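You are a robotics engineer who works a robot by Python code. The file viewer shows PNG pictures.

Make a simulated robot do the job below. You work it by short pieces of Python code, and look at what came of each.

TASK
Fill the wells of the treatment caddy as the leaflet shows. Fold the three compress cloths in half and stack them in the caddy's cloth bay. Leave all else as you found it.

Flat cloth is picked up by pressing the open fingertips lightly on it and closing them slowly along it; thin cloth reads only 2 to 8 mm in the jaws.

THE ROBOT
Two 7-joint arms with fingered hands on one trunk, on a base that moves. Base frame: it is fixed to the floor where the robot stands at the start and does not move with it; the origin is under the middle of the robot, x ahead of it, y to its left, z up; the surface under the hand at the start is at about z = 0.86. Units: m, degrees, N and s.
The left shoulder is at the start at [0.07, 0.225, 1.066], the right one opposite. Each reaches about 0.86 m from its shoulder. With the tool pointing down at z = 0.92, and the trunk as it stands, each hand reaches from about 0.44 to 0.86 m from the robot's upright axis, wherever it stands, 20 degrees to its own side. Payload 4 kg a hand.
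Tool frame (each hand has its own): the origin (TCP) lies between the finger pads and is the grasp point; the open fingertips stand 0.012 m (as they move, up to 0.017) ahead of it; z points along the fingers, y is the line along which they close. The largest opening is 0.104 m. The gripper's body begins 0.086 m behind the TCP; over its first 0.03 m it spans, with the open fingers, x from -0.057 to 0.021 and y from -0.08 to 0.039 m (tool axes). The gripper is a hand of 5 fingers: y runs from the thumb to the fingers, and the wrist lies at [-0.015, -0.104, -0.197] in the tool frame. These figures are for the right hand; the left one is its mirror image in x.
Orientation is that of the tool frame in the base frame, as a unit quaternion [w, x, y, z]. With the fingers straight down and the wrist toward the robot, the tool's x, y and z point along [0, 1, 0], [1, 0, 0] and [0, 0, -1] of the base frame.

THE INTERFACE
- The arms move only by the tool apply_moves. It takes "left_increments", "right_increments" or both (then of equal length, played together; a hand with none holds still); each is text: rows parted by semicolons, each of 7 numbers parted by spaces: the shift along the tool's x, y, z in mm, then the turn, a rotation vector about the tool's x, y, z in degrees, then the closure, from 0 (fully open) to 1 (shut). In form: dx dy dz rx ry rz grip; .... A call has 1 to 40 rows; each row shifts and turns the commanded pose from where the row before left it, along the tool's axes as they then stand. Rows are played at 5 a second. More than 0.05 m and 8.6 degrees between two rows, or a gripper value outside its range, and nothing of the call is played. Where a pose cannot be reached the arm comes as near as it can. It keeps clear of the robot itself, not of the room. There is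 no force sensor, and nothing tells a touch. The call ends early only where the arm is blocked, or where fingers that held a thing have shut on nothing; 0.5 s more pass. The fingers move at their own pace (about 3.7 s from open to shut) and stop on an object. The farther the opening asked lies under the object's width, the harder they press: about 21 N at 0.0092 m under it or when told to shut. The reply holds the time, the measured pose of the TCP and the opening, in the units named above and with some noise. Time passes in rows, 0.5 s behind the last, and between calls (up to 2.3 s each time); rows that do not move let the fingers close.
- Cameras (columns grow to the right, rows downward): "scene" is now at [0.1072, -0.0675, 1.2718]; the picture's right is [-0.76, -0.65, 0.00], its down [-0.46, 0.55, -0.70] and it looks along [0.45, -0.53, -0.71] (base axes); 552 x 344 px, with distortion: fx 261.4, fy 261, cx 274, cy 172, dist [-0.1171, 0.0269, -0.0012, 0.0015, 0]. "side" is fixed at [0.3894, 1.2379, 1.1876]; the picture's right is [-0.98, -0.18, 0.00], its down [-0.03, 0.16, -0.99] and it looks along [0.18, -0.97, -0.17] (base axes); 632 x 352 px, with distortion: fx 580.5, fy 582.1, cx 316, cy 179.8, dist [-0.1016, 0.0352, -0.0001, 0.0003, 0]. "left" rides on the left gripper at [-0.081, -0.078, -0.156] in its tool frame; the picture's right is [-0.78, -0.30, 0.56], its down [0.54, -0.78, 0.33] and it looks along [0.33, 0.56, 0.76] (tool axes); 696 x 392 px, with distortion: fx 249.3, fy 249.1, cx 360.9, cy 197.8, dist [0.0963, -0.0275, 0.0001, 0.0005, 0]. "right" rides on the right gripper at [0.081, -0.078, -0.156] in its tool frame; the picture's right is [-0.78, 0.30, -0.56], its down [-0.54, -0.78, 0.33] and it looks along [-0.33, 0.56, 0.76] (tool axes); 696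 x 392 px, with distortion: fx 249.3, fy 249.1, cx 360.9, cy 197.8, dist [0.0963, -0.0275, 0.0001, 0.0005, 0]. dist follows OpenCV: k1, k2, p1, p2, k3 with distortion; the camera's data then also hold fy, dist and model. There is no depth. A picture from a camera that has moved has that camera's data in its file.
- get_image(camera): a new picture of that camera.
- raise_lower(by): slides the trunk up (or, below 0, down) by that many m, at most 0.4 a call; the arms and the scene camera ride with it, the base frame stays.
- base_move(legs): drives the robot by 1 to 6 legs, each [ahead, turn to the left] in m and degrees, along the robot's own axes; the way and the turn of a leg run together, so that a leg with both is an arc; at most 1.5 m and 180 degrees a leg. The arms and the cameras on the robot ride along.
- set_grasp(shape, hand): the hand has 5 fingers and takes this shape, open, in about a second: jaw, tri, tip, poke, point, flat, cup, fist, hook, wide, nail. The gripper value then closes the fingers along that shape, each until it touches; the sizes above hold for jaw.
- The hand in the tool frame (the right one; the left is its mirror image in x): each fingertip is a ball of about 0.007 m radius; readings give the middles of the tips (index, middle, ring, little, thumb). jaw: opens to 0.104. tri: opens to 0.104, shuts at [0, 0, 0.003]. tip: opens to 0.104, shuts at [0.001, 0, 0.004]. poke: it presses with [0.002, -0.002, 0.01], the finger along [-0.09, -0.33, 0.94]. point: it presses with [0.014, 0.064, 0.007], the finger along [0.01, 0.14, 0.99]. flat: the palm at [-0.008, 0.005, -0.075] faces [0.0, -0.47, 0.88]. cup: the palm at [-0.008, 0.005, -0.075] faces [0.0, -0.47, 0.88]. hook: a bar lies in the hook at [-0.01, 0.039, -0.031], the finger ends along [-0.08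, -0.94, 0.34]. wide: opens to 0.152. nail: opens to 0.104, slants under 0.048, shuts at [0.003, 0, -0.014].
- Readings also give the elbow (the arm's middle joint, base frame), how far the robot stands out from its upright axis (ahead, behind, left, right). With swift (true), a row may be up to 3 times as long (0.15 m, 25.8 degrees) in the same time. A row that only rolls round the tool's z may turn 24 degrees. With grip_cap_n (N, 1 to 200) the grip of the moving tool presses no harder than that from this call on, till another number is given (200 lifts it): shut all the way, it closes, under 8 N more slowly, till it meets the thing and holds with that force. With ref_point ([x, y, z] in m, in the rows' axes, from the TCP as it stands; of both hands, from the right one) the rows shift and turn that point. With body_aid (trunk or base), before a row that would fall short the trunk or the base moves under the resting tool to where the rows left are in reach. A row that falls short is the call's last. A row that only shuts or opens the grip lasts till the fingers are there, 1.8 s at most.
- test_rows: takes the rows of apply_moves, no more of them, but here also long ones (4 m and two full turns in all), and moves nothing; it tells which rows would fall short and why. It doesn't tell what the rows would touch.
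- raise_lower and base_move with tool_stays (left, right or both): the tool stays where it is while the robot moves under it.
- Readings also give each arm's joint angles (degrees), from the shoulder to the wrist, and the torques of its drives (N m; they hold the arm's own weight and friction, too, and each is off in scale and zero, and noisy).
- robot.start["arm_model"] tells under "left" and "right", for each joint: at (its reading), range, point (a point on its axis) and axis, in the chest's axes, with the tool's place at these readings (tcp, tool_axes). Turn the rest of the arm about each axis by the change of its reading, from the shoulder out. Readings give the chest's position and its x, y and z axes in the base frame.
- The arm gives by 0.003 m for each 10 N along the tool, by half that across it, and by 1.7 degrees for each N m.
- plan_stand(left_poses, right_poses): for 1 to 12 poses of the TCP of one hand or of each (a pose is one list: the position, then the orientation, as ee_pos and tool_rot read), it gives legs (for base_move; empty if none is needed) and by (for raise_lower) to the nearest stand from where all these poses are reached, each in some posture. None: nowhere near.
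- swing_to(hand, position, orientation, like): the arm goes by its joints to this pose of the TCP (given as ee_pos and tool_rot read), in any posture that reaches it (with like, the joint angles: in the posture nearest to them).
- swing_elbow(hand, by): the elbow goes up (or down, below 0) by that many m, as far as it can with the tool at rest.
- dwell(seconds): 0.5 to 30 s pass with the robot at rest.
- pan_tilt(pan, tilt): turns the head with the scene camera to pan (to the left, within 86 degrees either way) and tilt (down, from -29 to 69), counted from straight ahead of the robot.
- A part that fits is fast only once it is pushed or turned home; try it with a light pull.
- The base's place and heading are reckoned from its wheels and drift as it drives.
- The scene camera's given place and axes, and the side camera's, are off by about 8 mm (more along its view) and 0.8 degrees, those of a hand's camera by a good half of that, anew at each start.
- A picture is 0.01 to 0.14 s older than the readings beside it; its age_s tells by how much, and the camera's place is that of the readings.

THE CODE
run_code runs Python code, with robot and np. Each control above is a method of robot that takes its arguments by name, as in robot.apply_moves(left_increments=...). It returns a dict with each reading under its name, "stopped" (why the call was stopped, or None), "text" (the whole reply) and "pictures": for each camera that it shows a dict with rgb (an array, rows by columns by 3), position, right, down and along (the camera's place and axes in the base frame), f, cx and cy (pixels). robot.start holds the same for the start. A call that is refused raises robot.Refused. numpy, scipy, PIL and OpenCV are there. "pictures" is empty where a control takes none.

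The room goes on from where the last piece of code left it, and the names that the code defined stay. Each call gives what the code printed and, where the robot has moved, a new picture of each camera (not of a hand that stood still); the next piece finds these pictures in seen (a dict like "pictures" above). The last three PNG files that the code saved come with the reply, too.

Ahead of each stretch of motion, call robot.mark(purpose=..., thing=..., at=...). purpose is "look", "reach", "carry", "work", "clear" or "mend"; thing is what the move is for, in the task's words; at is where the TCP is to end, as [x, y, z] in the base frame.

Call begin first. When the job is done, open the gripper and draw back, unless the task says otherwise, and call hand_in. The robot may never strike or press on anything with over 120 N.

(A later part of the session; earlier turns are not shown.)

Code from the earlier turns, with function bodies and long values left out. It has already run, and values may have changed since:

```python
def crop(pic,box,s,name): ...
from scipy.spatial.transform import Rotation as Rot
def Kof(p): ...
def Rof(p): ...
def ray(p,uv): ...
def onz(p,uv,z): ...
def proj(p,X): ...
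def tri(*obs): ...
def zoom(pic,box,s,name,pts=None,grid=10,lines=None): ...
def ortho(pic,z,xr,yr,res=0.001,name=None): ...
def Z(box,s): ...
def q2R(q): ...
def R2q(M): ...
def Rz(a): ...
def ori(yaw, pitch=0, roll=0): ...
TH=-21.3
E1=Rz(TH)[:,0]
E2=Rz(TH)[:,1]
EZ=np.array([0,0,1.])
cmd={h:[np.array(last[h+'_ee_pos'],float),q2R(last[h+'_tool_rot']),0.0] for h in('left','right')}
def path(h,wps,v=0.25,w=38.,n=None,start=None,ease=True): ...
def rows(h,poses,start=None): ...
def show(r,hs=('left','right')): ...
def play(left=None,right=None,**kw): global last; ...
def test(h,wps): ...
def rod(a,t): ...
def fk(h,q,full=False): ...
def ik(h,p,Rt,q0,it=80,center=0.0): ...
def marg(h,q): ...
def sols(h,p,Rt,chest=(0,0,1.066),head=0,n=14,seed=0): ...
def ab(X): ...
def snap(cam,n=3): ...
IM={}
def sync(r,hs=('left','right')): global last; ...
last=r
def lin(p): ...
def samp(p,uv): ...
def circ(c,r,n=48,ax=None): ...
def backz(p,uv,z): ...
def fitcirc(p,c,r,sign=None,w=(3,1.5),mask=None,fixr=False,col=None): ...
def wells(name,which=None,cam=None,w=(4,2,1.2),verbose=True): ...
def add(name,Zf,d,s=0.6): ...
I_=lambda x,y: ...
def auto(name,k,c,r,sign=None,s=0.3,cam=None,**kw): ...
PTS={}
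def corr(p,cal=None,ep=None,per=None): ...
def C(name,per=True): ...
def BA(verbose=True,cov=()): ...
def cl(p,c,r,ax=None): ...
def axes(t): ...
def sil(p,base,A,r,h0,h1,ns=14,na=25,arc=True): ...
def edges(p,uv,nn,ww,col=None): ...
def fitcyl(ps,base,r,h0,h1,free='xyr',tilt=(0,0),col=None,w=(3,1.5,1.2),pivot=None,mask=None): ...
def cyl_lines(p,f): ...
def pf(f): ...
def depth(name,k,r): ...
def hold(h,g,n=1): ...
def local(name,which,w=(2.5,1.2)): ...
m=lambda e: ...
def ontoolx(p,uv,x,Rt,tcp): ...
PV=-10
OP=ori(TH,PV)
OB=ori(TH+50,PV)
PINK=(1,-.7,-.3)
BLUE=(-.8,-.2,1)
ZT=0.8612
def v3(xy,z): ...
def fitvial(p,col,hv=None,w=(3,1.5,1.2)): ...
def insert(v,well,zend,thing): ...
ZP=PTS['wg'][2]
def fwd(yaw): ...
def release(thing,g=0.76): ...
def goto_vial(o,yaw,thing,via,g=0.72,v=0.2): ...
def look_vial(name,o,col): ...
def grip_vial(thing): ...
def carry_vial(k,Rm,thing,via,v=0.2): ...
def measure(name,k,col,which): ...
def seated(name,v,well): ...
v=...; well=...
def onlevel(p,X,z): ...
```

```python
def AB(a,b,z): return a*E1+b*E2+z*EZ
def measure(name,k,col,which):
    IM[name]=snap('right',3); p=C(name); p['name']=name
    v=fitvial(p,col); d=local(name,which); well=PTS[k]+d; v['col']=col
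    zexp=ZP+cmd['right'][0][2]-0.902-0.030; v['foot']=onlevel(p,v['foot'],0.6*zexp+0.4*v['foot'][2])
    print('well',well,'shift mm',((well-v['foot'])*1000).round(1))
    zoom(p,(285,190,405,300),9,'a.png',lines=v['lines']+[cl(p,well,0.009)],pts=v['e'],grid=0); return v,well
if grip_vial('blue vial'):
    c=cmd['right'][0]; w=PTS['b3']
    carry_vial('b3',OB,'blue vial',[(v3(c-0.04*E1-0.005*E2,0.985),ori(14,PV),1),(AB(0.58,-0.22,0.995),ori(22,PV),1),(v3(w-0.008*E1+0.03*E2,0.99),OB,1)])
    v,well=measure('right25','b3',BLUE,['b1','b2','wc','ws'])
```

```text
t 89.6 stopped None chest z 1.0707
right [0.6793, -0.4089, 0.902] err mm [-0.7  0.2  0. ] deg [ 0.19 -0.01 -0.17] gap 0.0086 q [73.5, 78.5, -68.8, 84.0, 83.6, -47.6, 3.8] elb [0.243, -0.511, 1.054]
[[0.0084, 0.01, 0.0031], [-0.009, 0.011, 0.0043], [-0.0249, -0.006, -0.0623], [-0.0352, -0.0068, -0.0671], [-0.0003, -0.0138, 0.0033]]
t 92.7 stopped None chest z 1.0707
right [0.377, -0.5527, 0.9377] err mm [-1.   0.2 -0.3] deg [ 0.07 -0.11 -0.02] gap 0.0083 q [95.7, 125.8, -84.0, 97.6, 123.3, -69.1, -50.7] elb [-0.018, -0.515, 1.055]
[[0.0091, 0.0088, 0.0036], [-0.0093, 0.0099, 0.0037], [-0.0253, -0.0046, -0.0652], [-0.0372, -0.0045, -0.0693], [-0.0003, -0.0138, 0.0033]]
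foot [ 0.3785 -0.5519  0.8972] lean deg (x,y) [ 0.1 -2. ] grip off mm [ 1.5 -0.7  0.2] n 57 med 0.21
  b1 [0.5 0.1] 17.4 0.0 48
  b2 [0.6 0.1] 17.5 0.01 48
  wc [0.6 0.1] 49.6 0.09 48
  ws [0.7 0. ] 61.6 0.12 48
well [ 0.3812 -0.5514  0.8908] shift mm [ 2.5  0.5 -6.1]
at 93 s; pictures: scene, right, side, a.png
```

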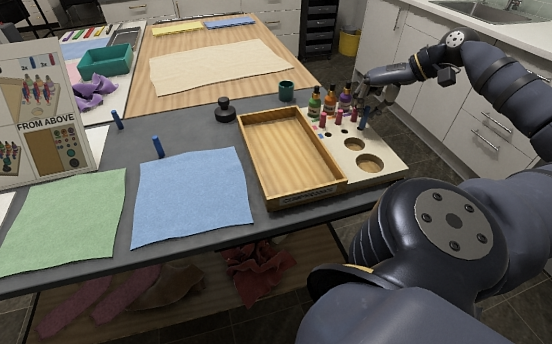

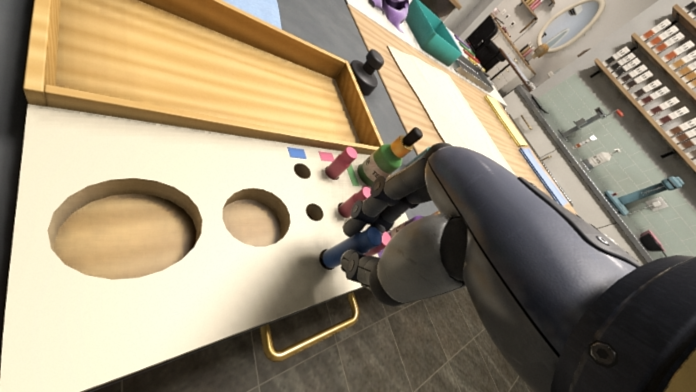

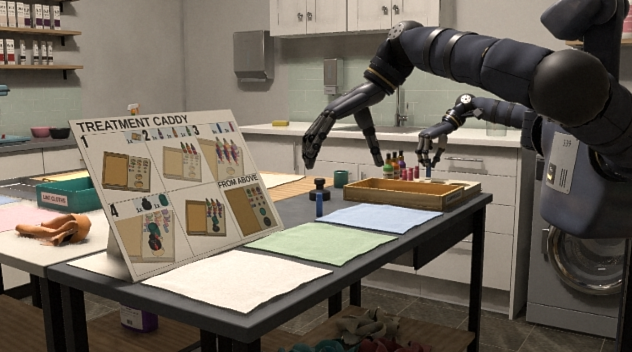

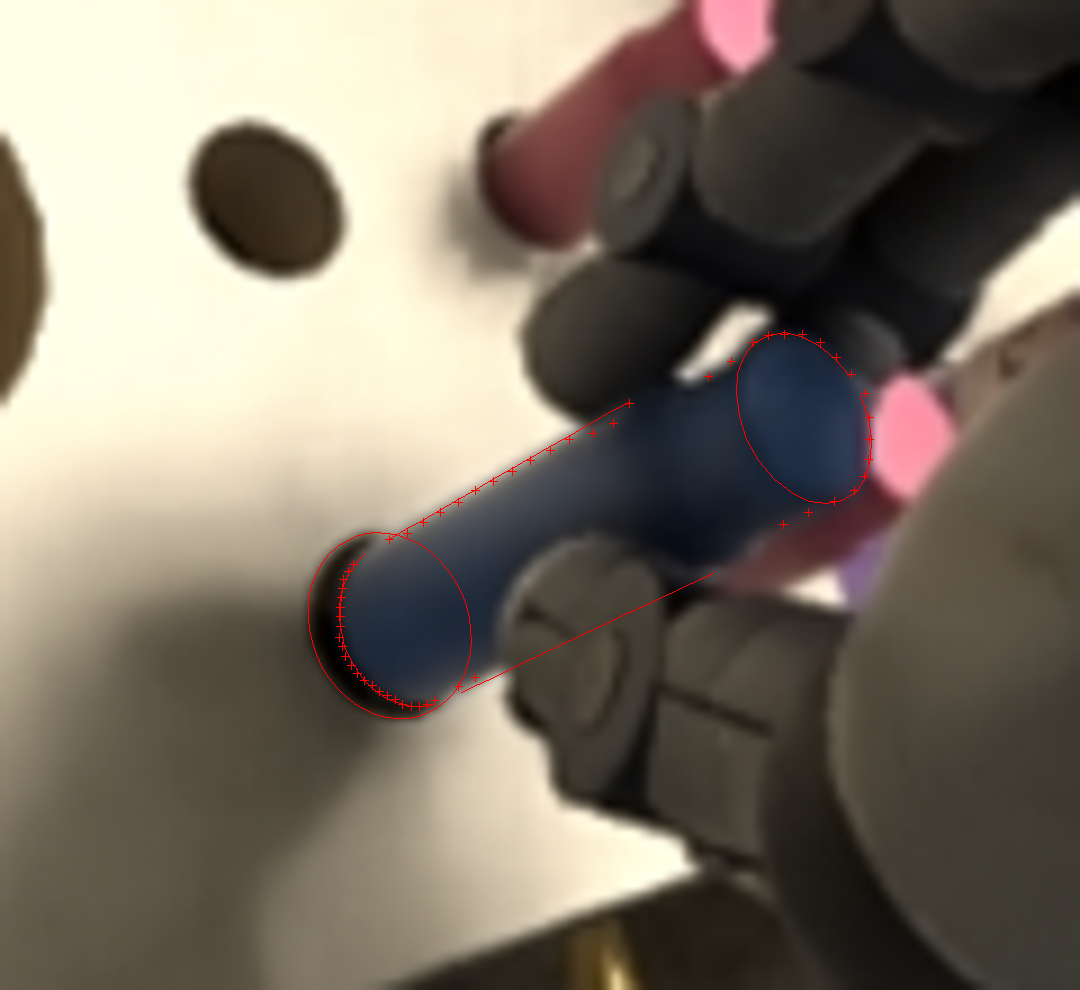

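```python
insert(v,well,0.9122,'blue vial')
if seated('right26',v,well):
    release('blue vial')
    c=cmd['right'][0]; o=PTS['blueC']
    t=goto_vial(o,13,'blue vial',[(v3(c-0.003*E1+0.05*E2,0.985),ori(27,PV),0.74),(AB(0.60,-0.15,0.99),ori(20,PV),0.74),(v3(o-0.025*E1-0.05*E2,0.965),ori(13,PV),0.72)])
    f,off=look_vial('right27',o,BLUE)
```

```text
t 94.6 stopped None chest z 1.0707
right [0.3795, -0.5515, 0.9124] err mm [-0.9  0.6  0.2] deg [-0.09 -0.15 -0.03] gap 0.0086 q [96.6, 126.1, -88.6, 98.2, 123.0, -65.7, -52.8] elb [-0.02, -0.514, 1.051]
[[0.0091, 0.0088, 0.0036], [-0.0093, 0.0099, 0.0037], [-0.0255, -0.004, -0.0666], [-0.0366, -0.005, -0.0711], [-0.0003, -0.0138, 0.0033]]
cap moved px -0.1
t 96.1 stopped None chest z 1.0707
right [0.3797, -0.5519, 0.9122] err mm [-0.7  0.2  0. ] deg [ 0.08 -0.11 -0.17] gap 0.0242 q [96.6, 126.1, -88.7, 98.1, 123.1, -65.7, -52.8] elb [-0.02, -0.514, 1.051]
t 101.1 stopped None chest z 1.0707
right [0.8328, -0.0818, 0.9013] err mm [-1.3  0.7 -0.7] deg [-0.09  0.11  0.03] gap 0.0275 q [82.5, 23.8, -69.0, 48.0, 56.1, -54.3, 22.8] elb [0.431, -0.272, 1.038]
[[0.0092, 0.023, 0.0044], [-0.0097, 0.0209, 0.0043], [-0.0254, -0.0069, -0.0549], [-0.0365, -0.0086, -0.062], [-0.0003, -0.022, 0.003]]
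base [ 0.8357 -0.0817  0.8612] tilt [0. 0.] d 15.4 med 0.2 53
vial in tool axes at the pads, mm [0.5 1.1 3.7]
at 101 s; pictures: scene, right, side, c.png, a.png
```

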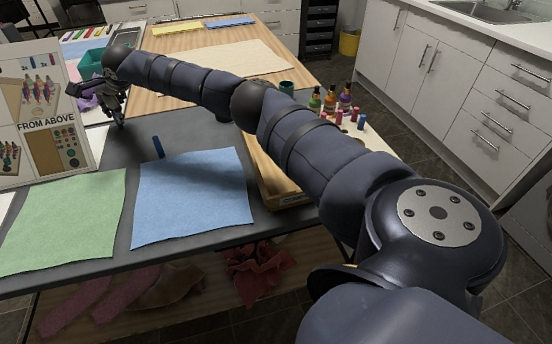

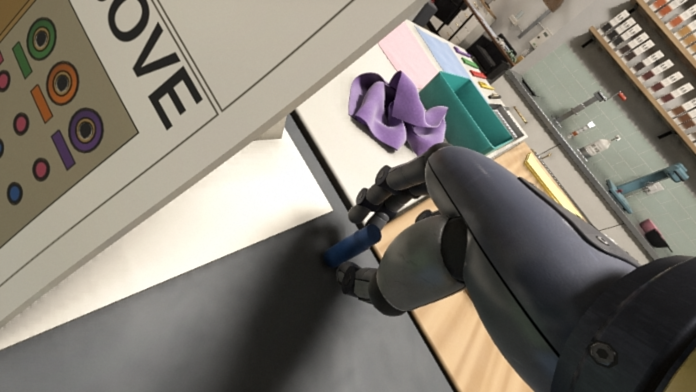

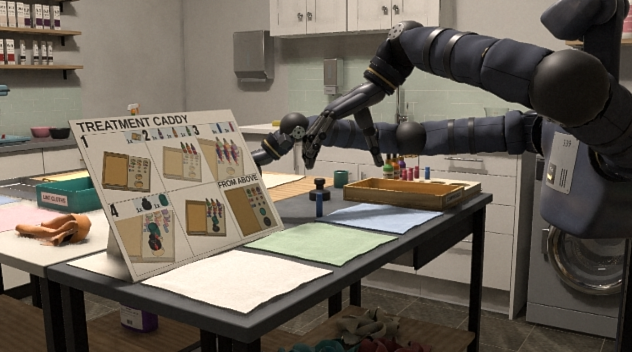

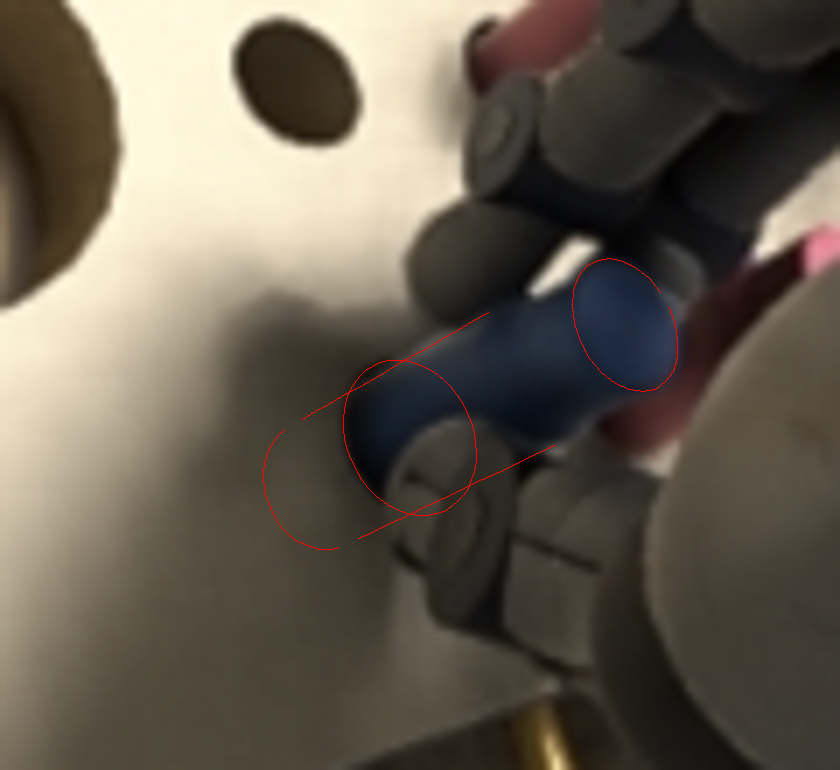

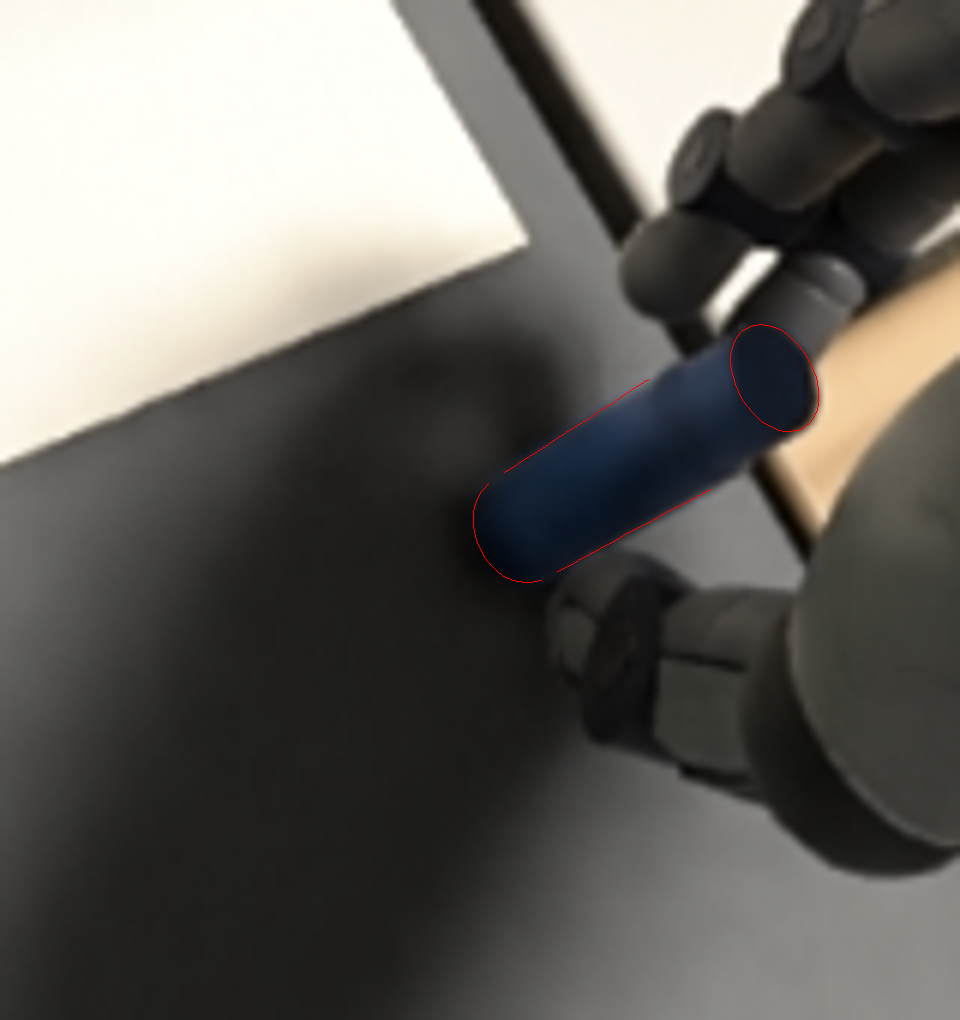

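```python
if grip_vial('blue vial'):
    c=cmd['right'][0]; w=PTS['b2']
    carry_vial('b2',OB,'blue vial',[(v3(c-0.03*E1-0.05*E2,0.98),ori(14,PV),1),(AB(0.59,-0.16,0.992),ori(23,PV),1),(v3(w-0.006*E1+0.025*E2,0.988),OB,1)])
    v,well=measure('right28','b2',BLUE,['b1','wc','ws'])
```

```text
t 102.8 stopped None chest z 1.0707
right [0.8328, -0.0819, 0.9015] err mm [-1.3  0.6 -0.5] deg [-0.09  0.11  0.03] gap 0.0069 q [82.6, 23.8, -69.0, 48.0, 56.1, -54.3, 22.8] elb [0.431, -0.272, 1.038]
[[0.0099, 0.009, 0.0039], [-0.0085, 0.0115, 0.0043], [-0.0251, -0.0064, -0.0603], [-0.0366, -0.0073, -0.0672], [-0.0007, -0.0142, 0.0029]]
t 106.9 stopped None chest z 1.0694
right [0.3942, -0.511, 0.9373] err mm [-1.3  0.4 -0.7] deg [-0.13  0.   -0.03] gap 0.0083 q [92.5, 125.3, -83.0, 105.4, 121.9, -63.0, -44.0] elb [-0.017, -0.516, 1.064]
[[0.0091, 0.0076, 0.0041], [-0.0085, 0.0115, 0.0043], [-0.026, -0.0042, -0.0656], [-0.038, -0.006, -0.07], [-0.0011, -0.0127, 0.0026]]
foot [ 0.3972 -0.5112  0.8968] lean deg (x,y) [-0.6 -0.8] grip off mm [ 2.4 -1.   0.5] n 59 med 0.22
  b1 [0.5 0.2] 17.6 0.01 48
  wc [0.6 0.2] 49.7 0.09 45
  ws [0.7 0.1] 61.6 0.13 48
well [ 0.3987 -0.5098  0.8907] shift mm [ 1.5  1.5 -6. ]
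at 107 s; pictures: scene, right, side, a.png
```

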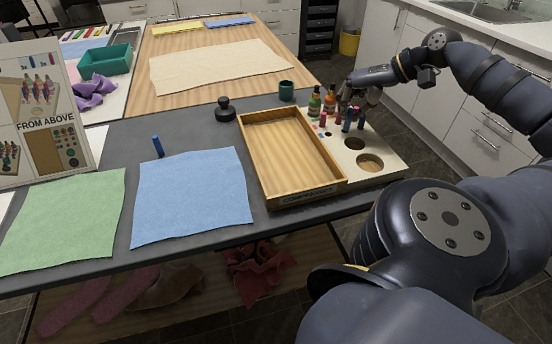

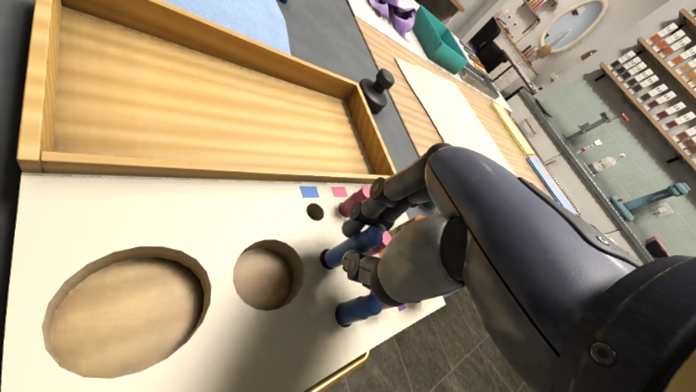

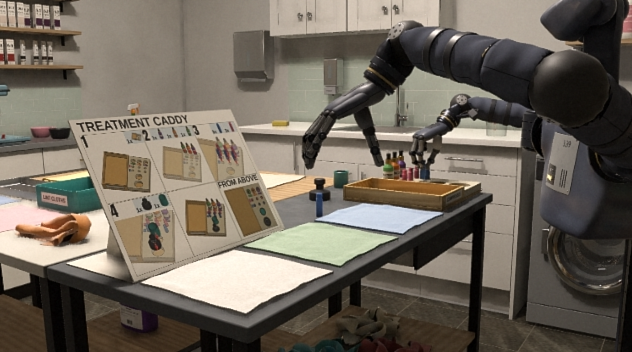

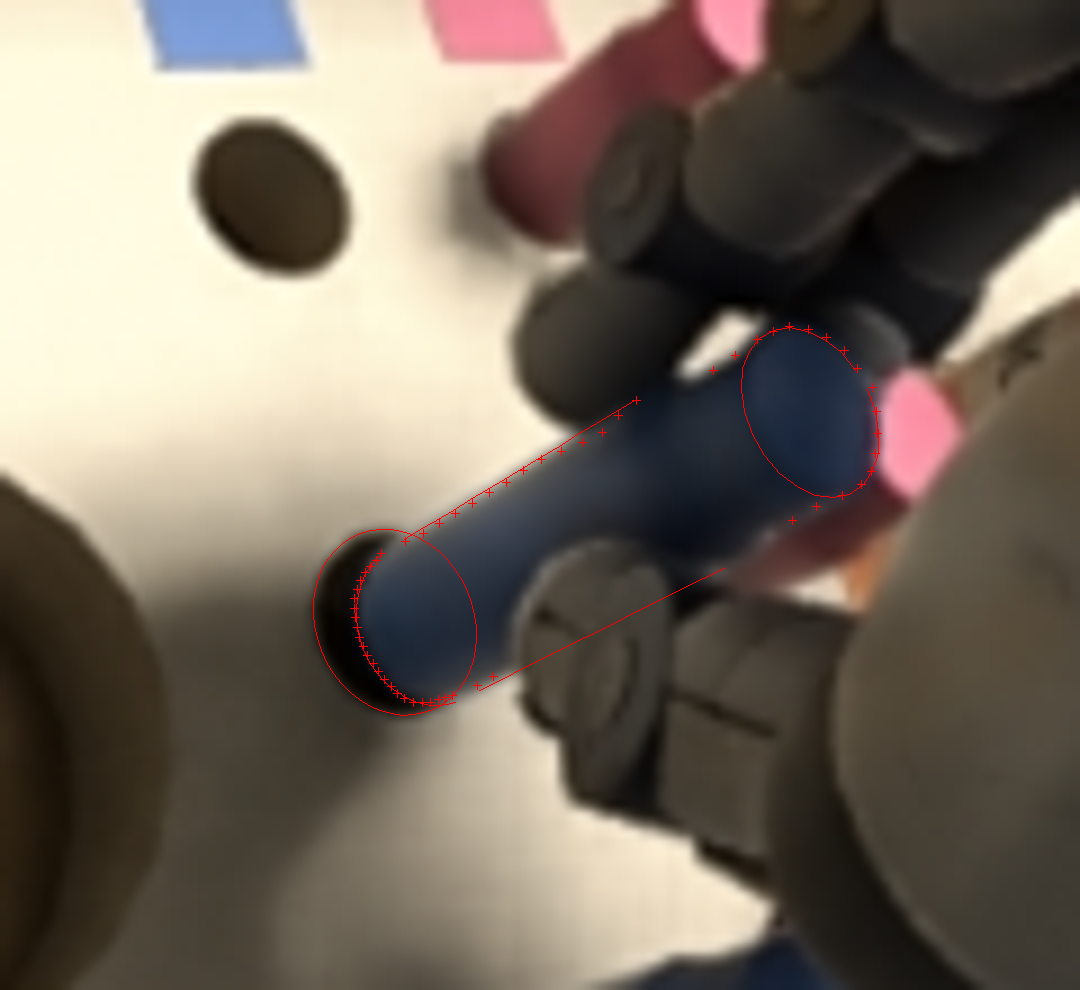

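```python
insert(v,well,0.9122,'blue vial')
if seated('right29',v,well):
    release('blue vial')
    cmd['right'][0]=cmd['right'][0]+[-0.0008,0.0003,0]
    c=cmd['right'][0]; o=PTS['blueA']
    t=goto_vial(o,15,'blue vial',[(v3(c-0.003*E1+0.05*E2,0.982),ori(27,PV),0.74),(v3(o-0.005*E1-0.05*E2,0.97),ori(16,PV),0.72)])
    f,off=look_vial('right30',o,BLUE)
```

```text
t 108.5 stopped None chest z 1.0694
right [0.3959, -0.5099, 0.9121] err mm [-1.1 -0.1 -0.1] deg [-0.17  0.16 -0.02] gap 0.0074 q [92.9, 125.6, -87.6, 105.9, 121.5, -59.5, -46.1] elb [-0.018, -0.516, 1.061]
[[0.0091, 0.0076, 0.0041], [-0.009, 0.0105, 0.0029], [-0.026, -0.0042, -0.0656], [-0.038, -0.006, -0.07], [-0.0001, -0.0142, 0.0029]]
cap moved px -0.45
t 110.0 stopped None chest z 1.0694
right [0.396, -0.5099, 0.9123] err mm [-1.  -0.1  0.1] deg [-0.13  0.   -0.03] gap 0.0234 q [92.9, 125.6, -87.5, 105.9, 121.5, -59.5, -46.1] elb [-0.018, -0.516, 1.061]
t 114.0 stopped None chest z 1.0696
right [0.6415, -0.1298, 0.9012] err mm [-1.3 -0.3 -0.8] deg [-0.16 -0.17  0.07] gap 0.027 q [75.0, 56.0, -69.6, 108.6, 50.0, -67.3, 49.4] elb [0.345, -0.436, 1.025]
[[0.0092, 0.0216, 0.0041], [-0.0089, 0.0208, 0.0046], [-0.0252, -0.0068, -0.0547], [-0.0363, -0.0083, -0.0613], [0.0, -0.0228, 0.0027]]
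base [ 0.645  -0.1288  0.8612] tilt [0. 0.] d 15.4 med 0.11 53
vial in tool axes at the pads, mm [0.2 1.7 3.8]
at 114 s; pictures: scene, right, side, c.png, a.png
```

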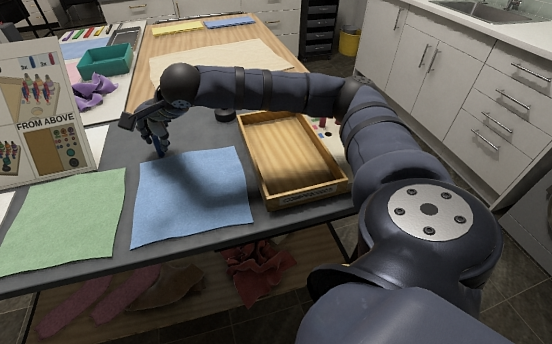

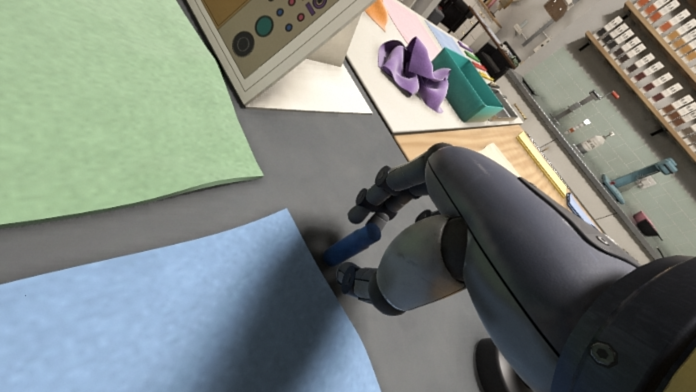

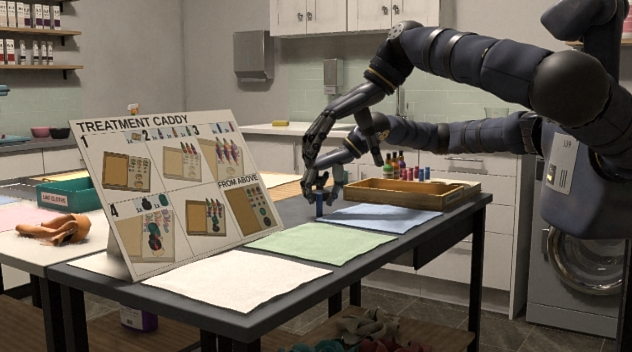

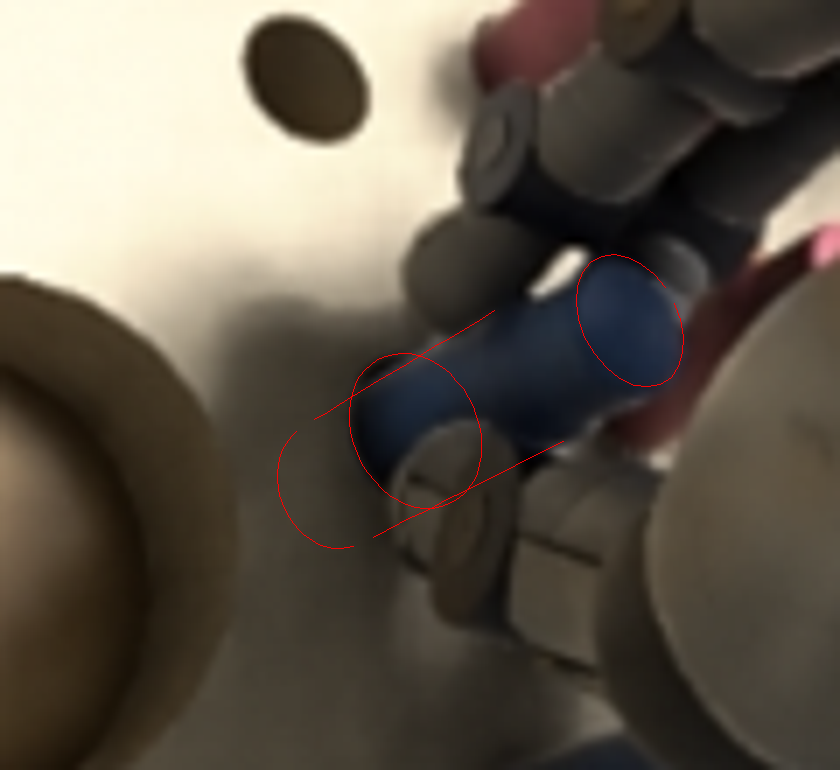

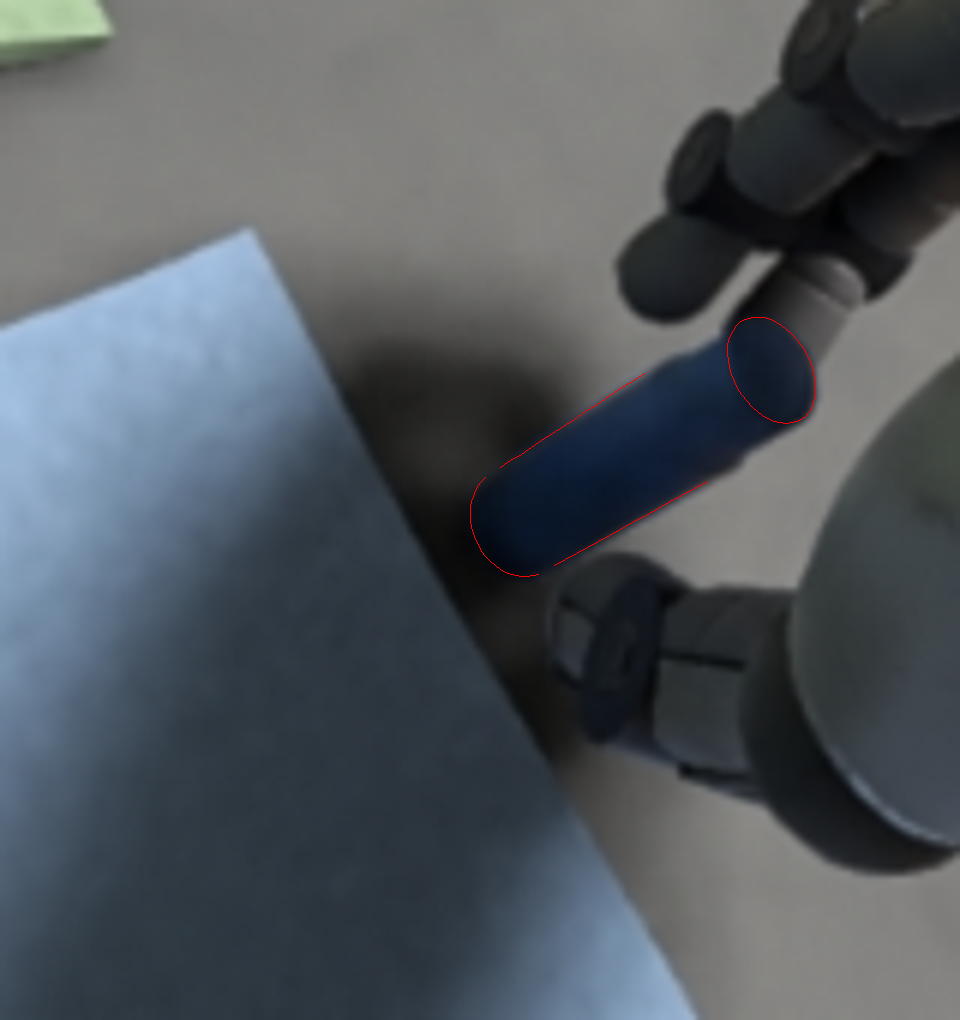

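```python
c=cmd['right']; t=c[0]+0.0012*fwd(15)+[0,0,0.0004]
robot.mark(purpose='reach',thing='blue vial',at=list(t))
play(right=[(t,c[1],0.74),(t,c[1],1.0),(t,c[1],1.0)],grip_cap_n=6); print(last['right_fingertips'])
cmd['right'][0]=cmd['right'][0]+[-0.001,0,-0.0004]
if 0.003<last['right_finger_gap']<0.013:
    c=cmd['right'][0]; w=PTS['b1']
    carry_vial('b1',OB,'blue vial',[(v3(c-0.01*E1-0.04*E2,0.975),ori(16,PV),1),(v3(w-0.004*E1+0.03*E2,0.982),OB,1)])
    v,well=measure('right31','b1',BLUE,['wc','ws'])
```

```text
t 115.9 stopped None chest z 1.0696
right [0.6433, -0.1288, 0.9021] err mm [-0.7  0.4 -0.3] deg [-0.07 -0.24  0.17] gap 0.0058 q [75.1, 55.7, -69.5, 108.2, 50.1, -67.3, 49.2] elb [0.346, -0.434, 1.025]
[[0.0095, 0.0091, 0.0046], [-0.009, 0.0105, 0.0039], [-0.0247, -0.0069, -0.0607], [-0.0355, -0.0085, -0.0659], [-0.0009, -0.0123, 0.0024]]
t 119.0 stopped None chest z 1.0698
right [0.4136, -0.4698, 0.9382] err mm [0.6 0.2 0.2] deg [ 0.16 -0.18  0.09] gap 0.005 q [87.7, 123.6, -81.0, 111.7, 120.6, -56.2, -37.5] elb [-0.007, -0.52, 1.08]
[[0.0092, 0.009, 0.0046], [-0.0072, 0.0113, 0.0042], [-0.0265, -0.0043, -0.0653], [-0.0373, -0.0053, -0.07], [-0.0009, -0.0123, 0.0024]]
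foot [ 0.4186 -0.4705  0.8977] lean deg (x,y) [-4.9  0.7] grip off mm [ 1.7 -0.4  0.3] n 58 med 0.28
  wc [0.5 0.2] 49.8 0.08 42
  ws [0.6 0.2] 61.6 0.1 20
well [ 0.4161 -0.4684  0.8907] shift mm [-2.9  2.2 -6.4]
at 119 s; pictures: scene, right, side, a.png
```

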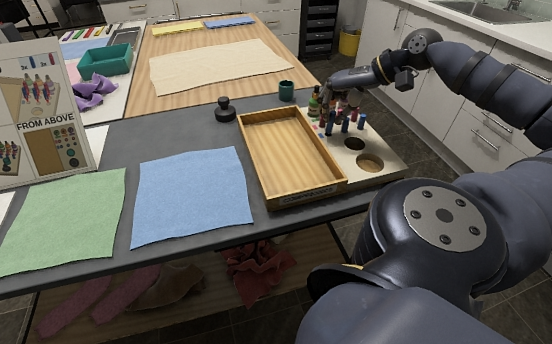

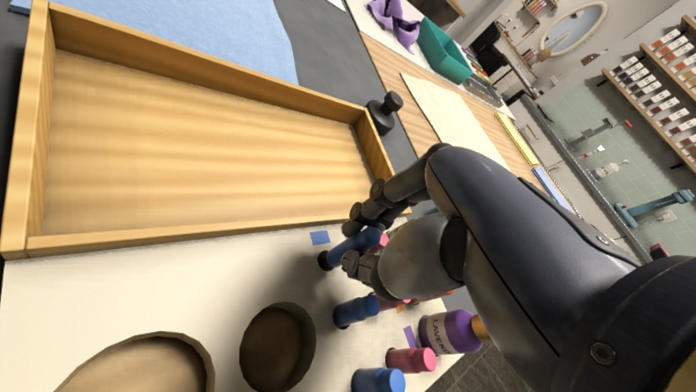

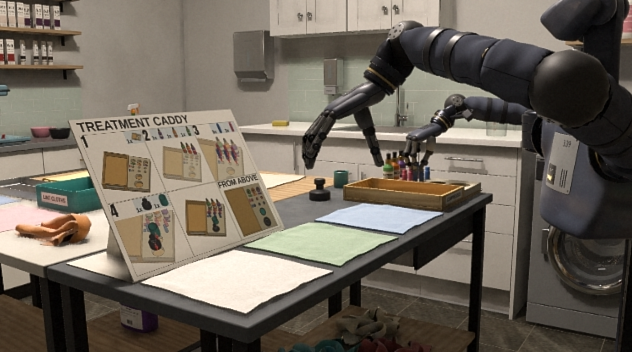

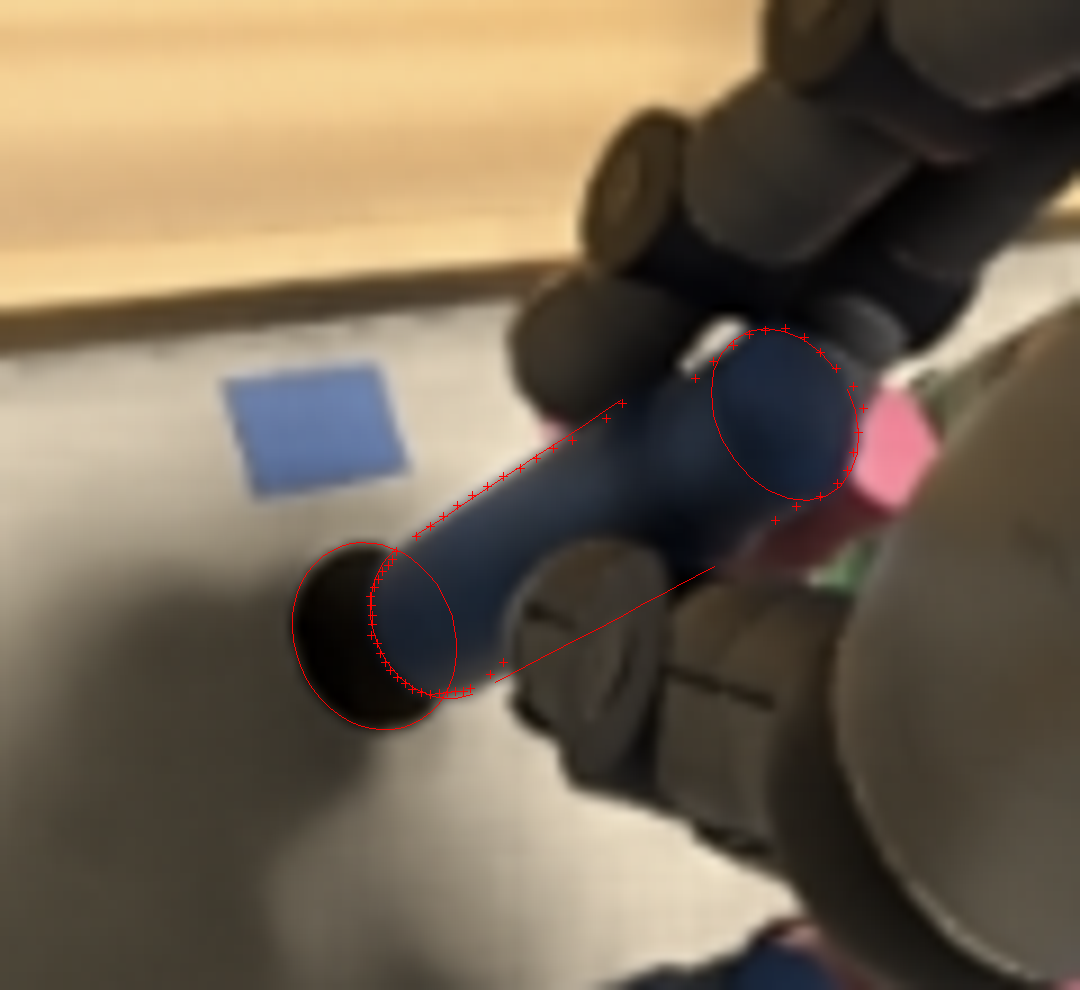

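```python
c,Rc,_=cmd['right']; ax=np.cross(v['a'],EZ); Q=Rot.from_rotvec(ax*0.85).as_matrix()
foot2=np.r_[well[:2],v['foot'][2]-0.002]; t=foot2+Q@(c-v['foot']); dzv=t[2]-(c[2]-0.002)
robot.mark(purpose='carry',thing='blue vial',at=[t[0],t[1],0.9125])
play(right=path('right',[(t,Q@Rc,1)],n=3))
v,well=measure('right32','b1',BLUE,['wc','ws']); print(dzv)
zoom(snap('scene',4),(295,80,385,160),10,'b.png',grid=0)
```

```text
t 120.0 stopped None chest z 1.0698
right [0.4133, -0.468, 0.9362] err mm [ 0.2  0.2 -0.1] deg [-0.09  0.25  0.23] gap 0.005 q [85.1, 121.2, -78.7, 110.0, 120.0, -59.7, -34.3] elb [0.006, -0.524, 1.087]
foot [ 0.4147 -0.468   0.8958] lean deg (x,y) [ 0.1 -0.3] grip off mm [ 1.5 -0.4  0.2] n 58 med 0.19
  wc [0.7 0. ] 49.8 0.1 46
  ws [ 0.7 -0. ] 61.8 0.12 22
well [ 0.4164 -0.4685  0.8907] shift mm [ 1.4 -0.5 -4.6]
0.00033271105453724914
at 120 s; pictures: scene, right, side, a.png, b.png
```

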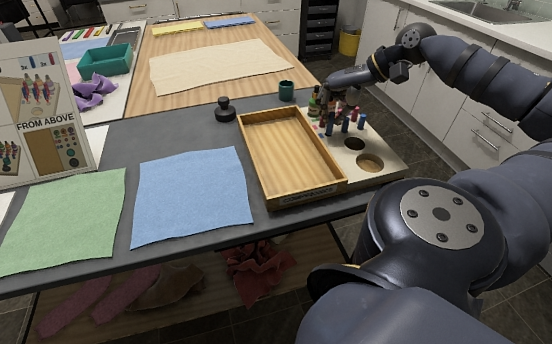

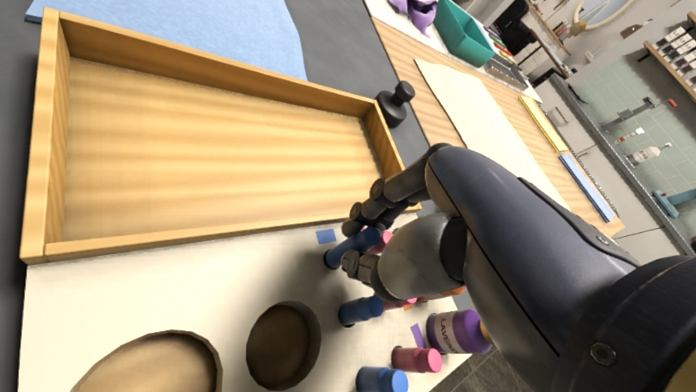

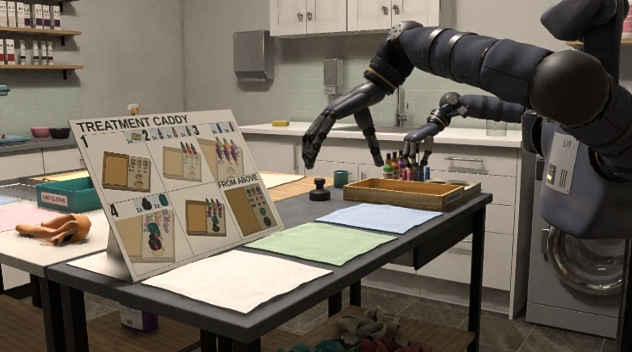

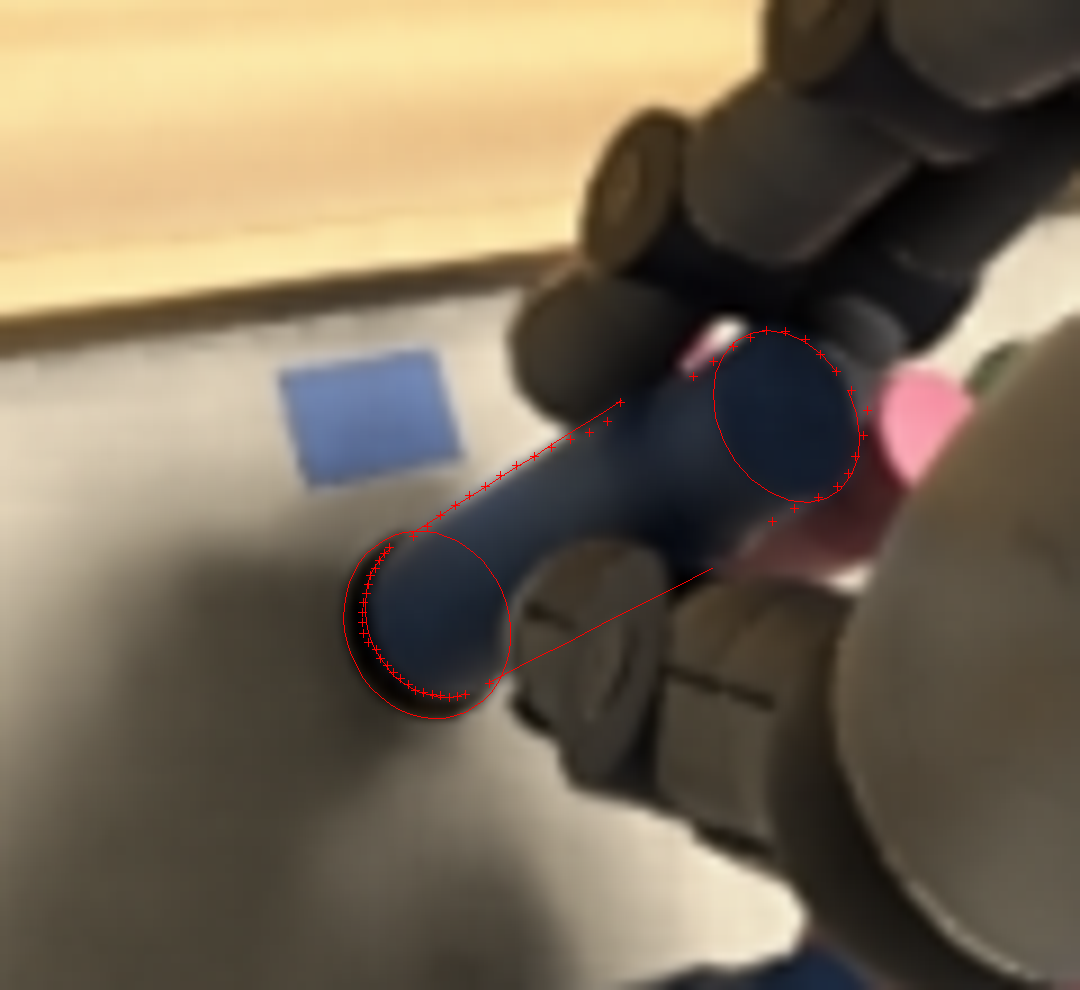

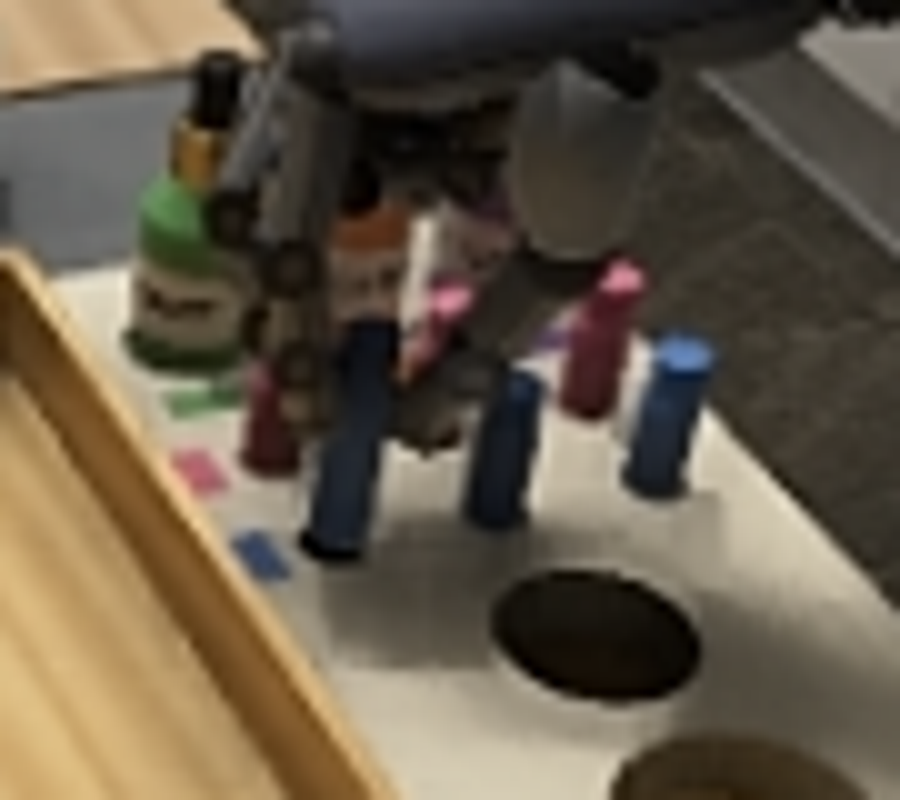

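```python
well2=well.copy(); well2[:2]=v['foot'][:2]+0.85*(well-v['foot'])[:2]
insert(v,well2,0.9123,'blue vial')
print(seated('right33',v,well))
st=PTS['stone']
f=fitcyl([C(n) for n in('right24','right5','right1')],(st[0],st[1],ZT),0.029,0.004,0.016,free='xyzr',w=(4,2,1.2)); pf(f); stone=f
cu=PTS['cup']
f=fitcyl([C(n) for n in('right3','right9','right12','right13','right22')],(cu[0],cu[1],ZT),0.0238,0.004,0.045,free='xyzr'); pf(f); cupf=f
p=C('right24'); b=stone['base']
zoom(p,(210,130,330,250),8,'a.png',lines=[cl(p,v3(b,ZT+h),r) for h,r in[(0,stone['r']),(0.022,stone['r']),(0.044,0.0135),(0.055,0.0135)]],grid=0)
p=C('right5'); zoom(p,(90,0,200,80),9,'b.png',lines=[cl(p,v3(b,ZT+h),r) for h,r in[(0,stone['r']),(0.022,stone['r'])]],grid=0)
p=C('right1'); zoom(p,(305,70,365,130),14,'c.png',lines=[cl(p,v3(b,ZT+h),r) for h,r in[(0,stone['r']),(0.022,stone['r']),(0.044,0.0135),(0.055,0.0135)]],grid=0)
```

```text
t 121.7 stopped None chest z 1.0698
right [0.4144, -0.4689, 0.9124] err mm [ 0.1 -0.4  0.1] deg [-0.15  0.16  0.16] gap 0.0043 q [85.2, 121.3, -83.0, 110.3, 119.7, -56.1, -36.6] elb [0.006, -0.524, 1.085]
[[0.0092, 0.009, 0.0046], [-0.0091, 0.0113, 0.0033], [-0.0265, -0.0043, -0.0653], [-0.0373, -0.0053, -0.07], [0.0005, -0.0132, 0.0019]]
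cap moved px -0.05
True
base [ 0.6816 -0.3381  0.8602] tilt [0. 0.] d 59.74 med 0.19 138
base [ 0.6511 -0.5389  0.8492] tilt [0. 0.] d 46.79 med 0.71 175
at 122 s; pictures: scene, right, side, a.png, b.png, c.png
```

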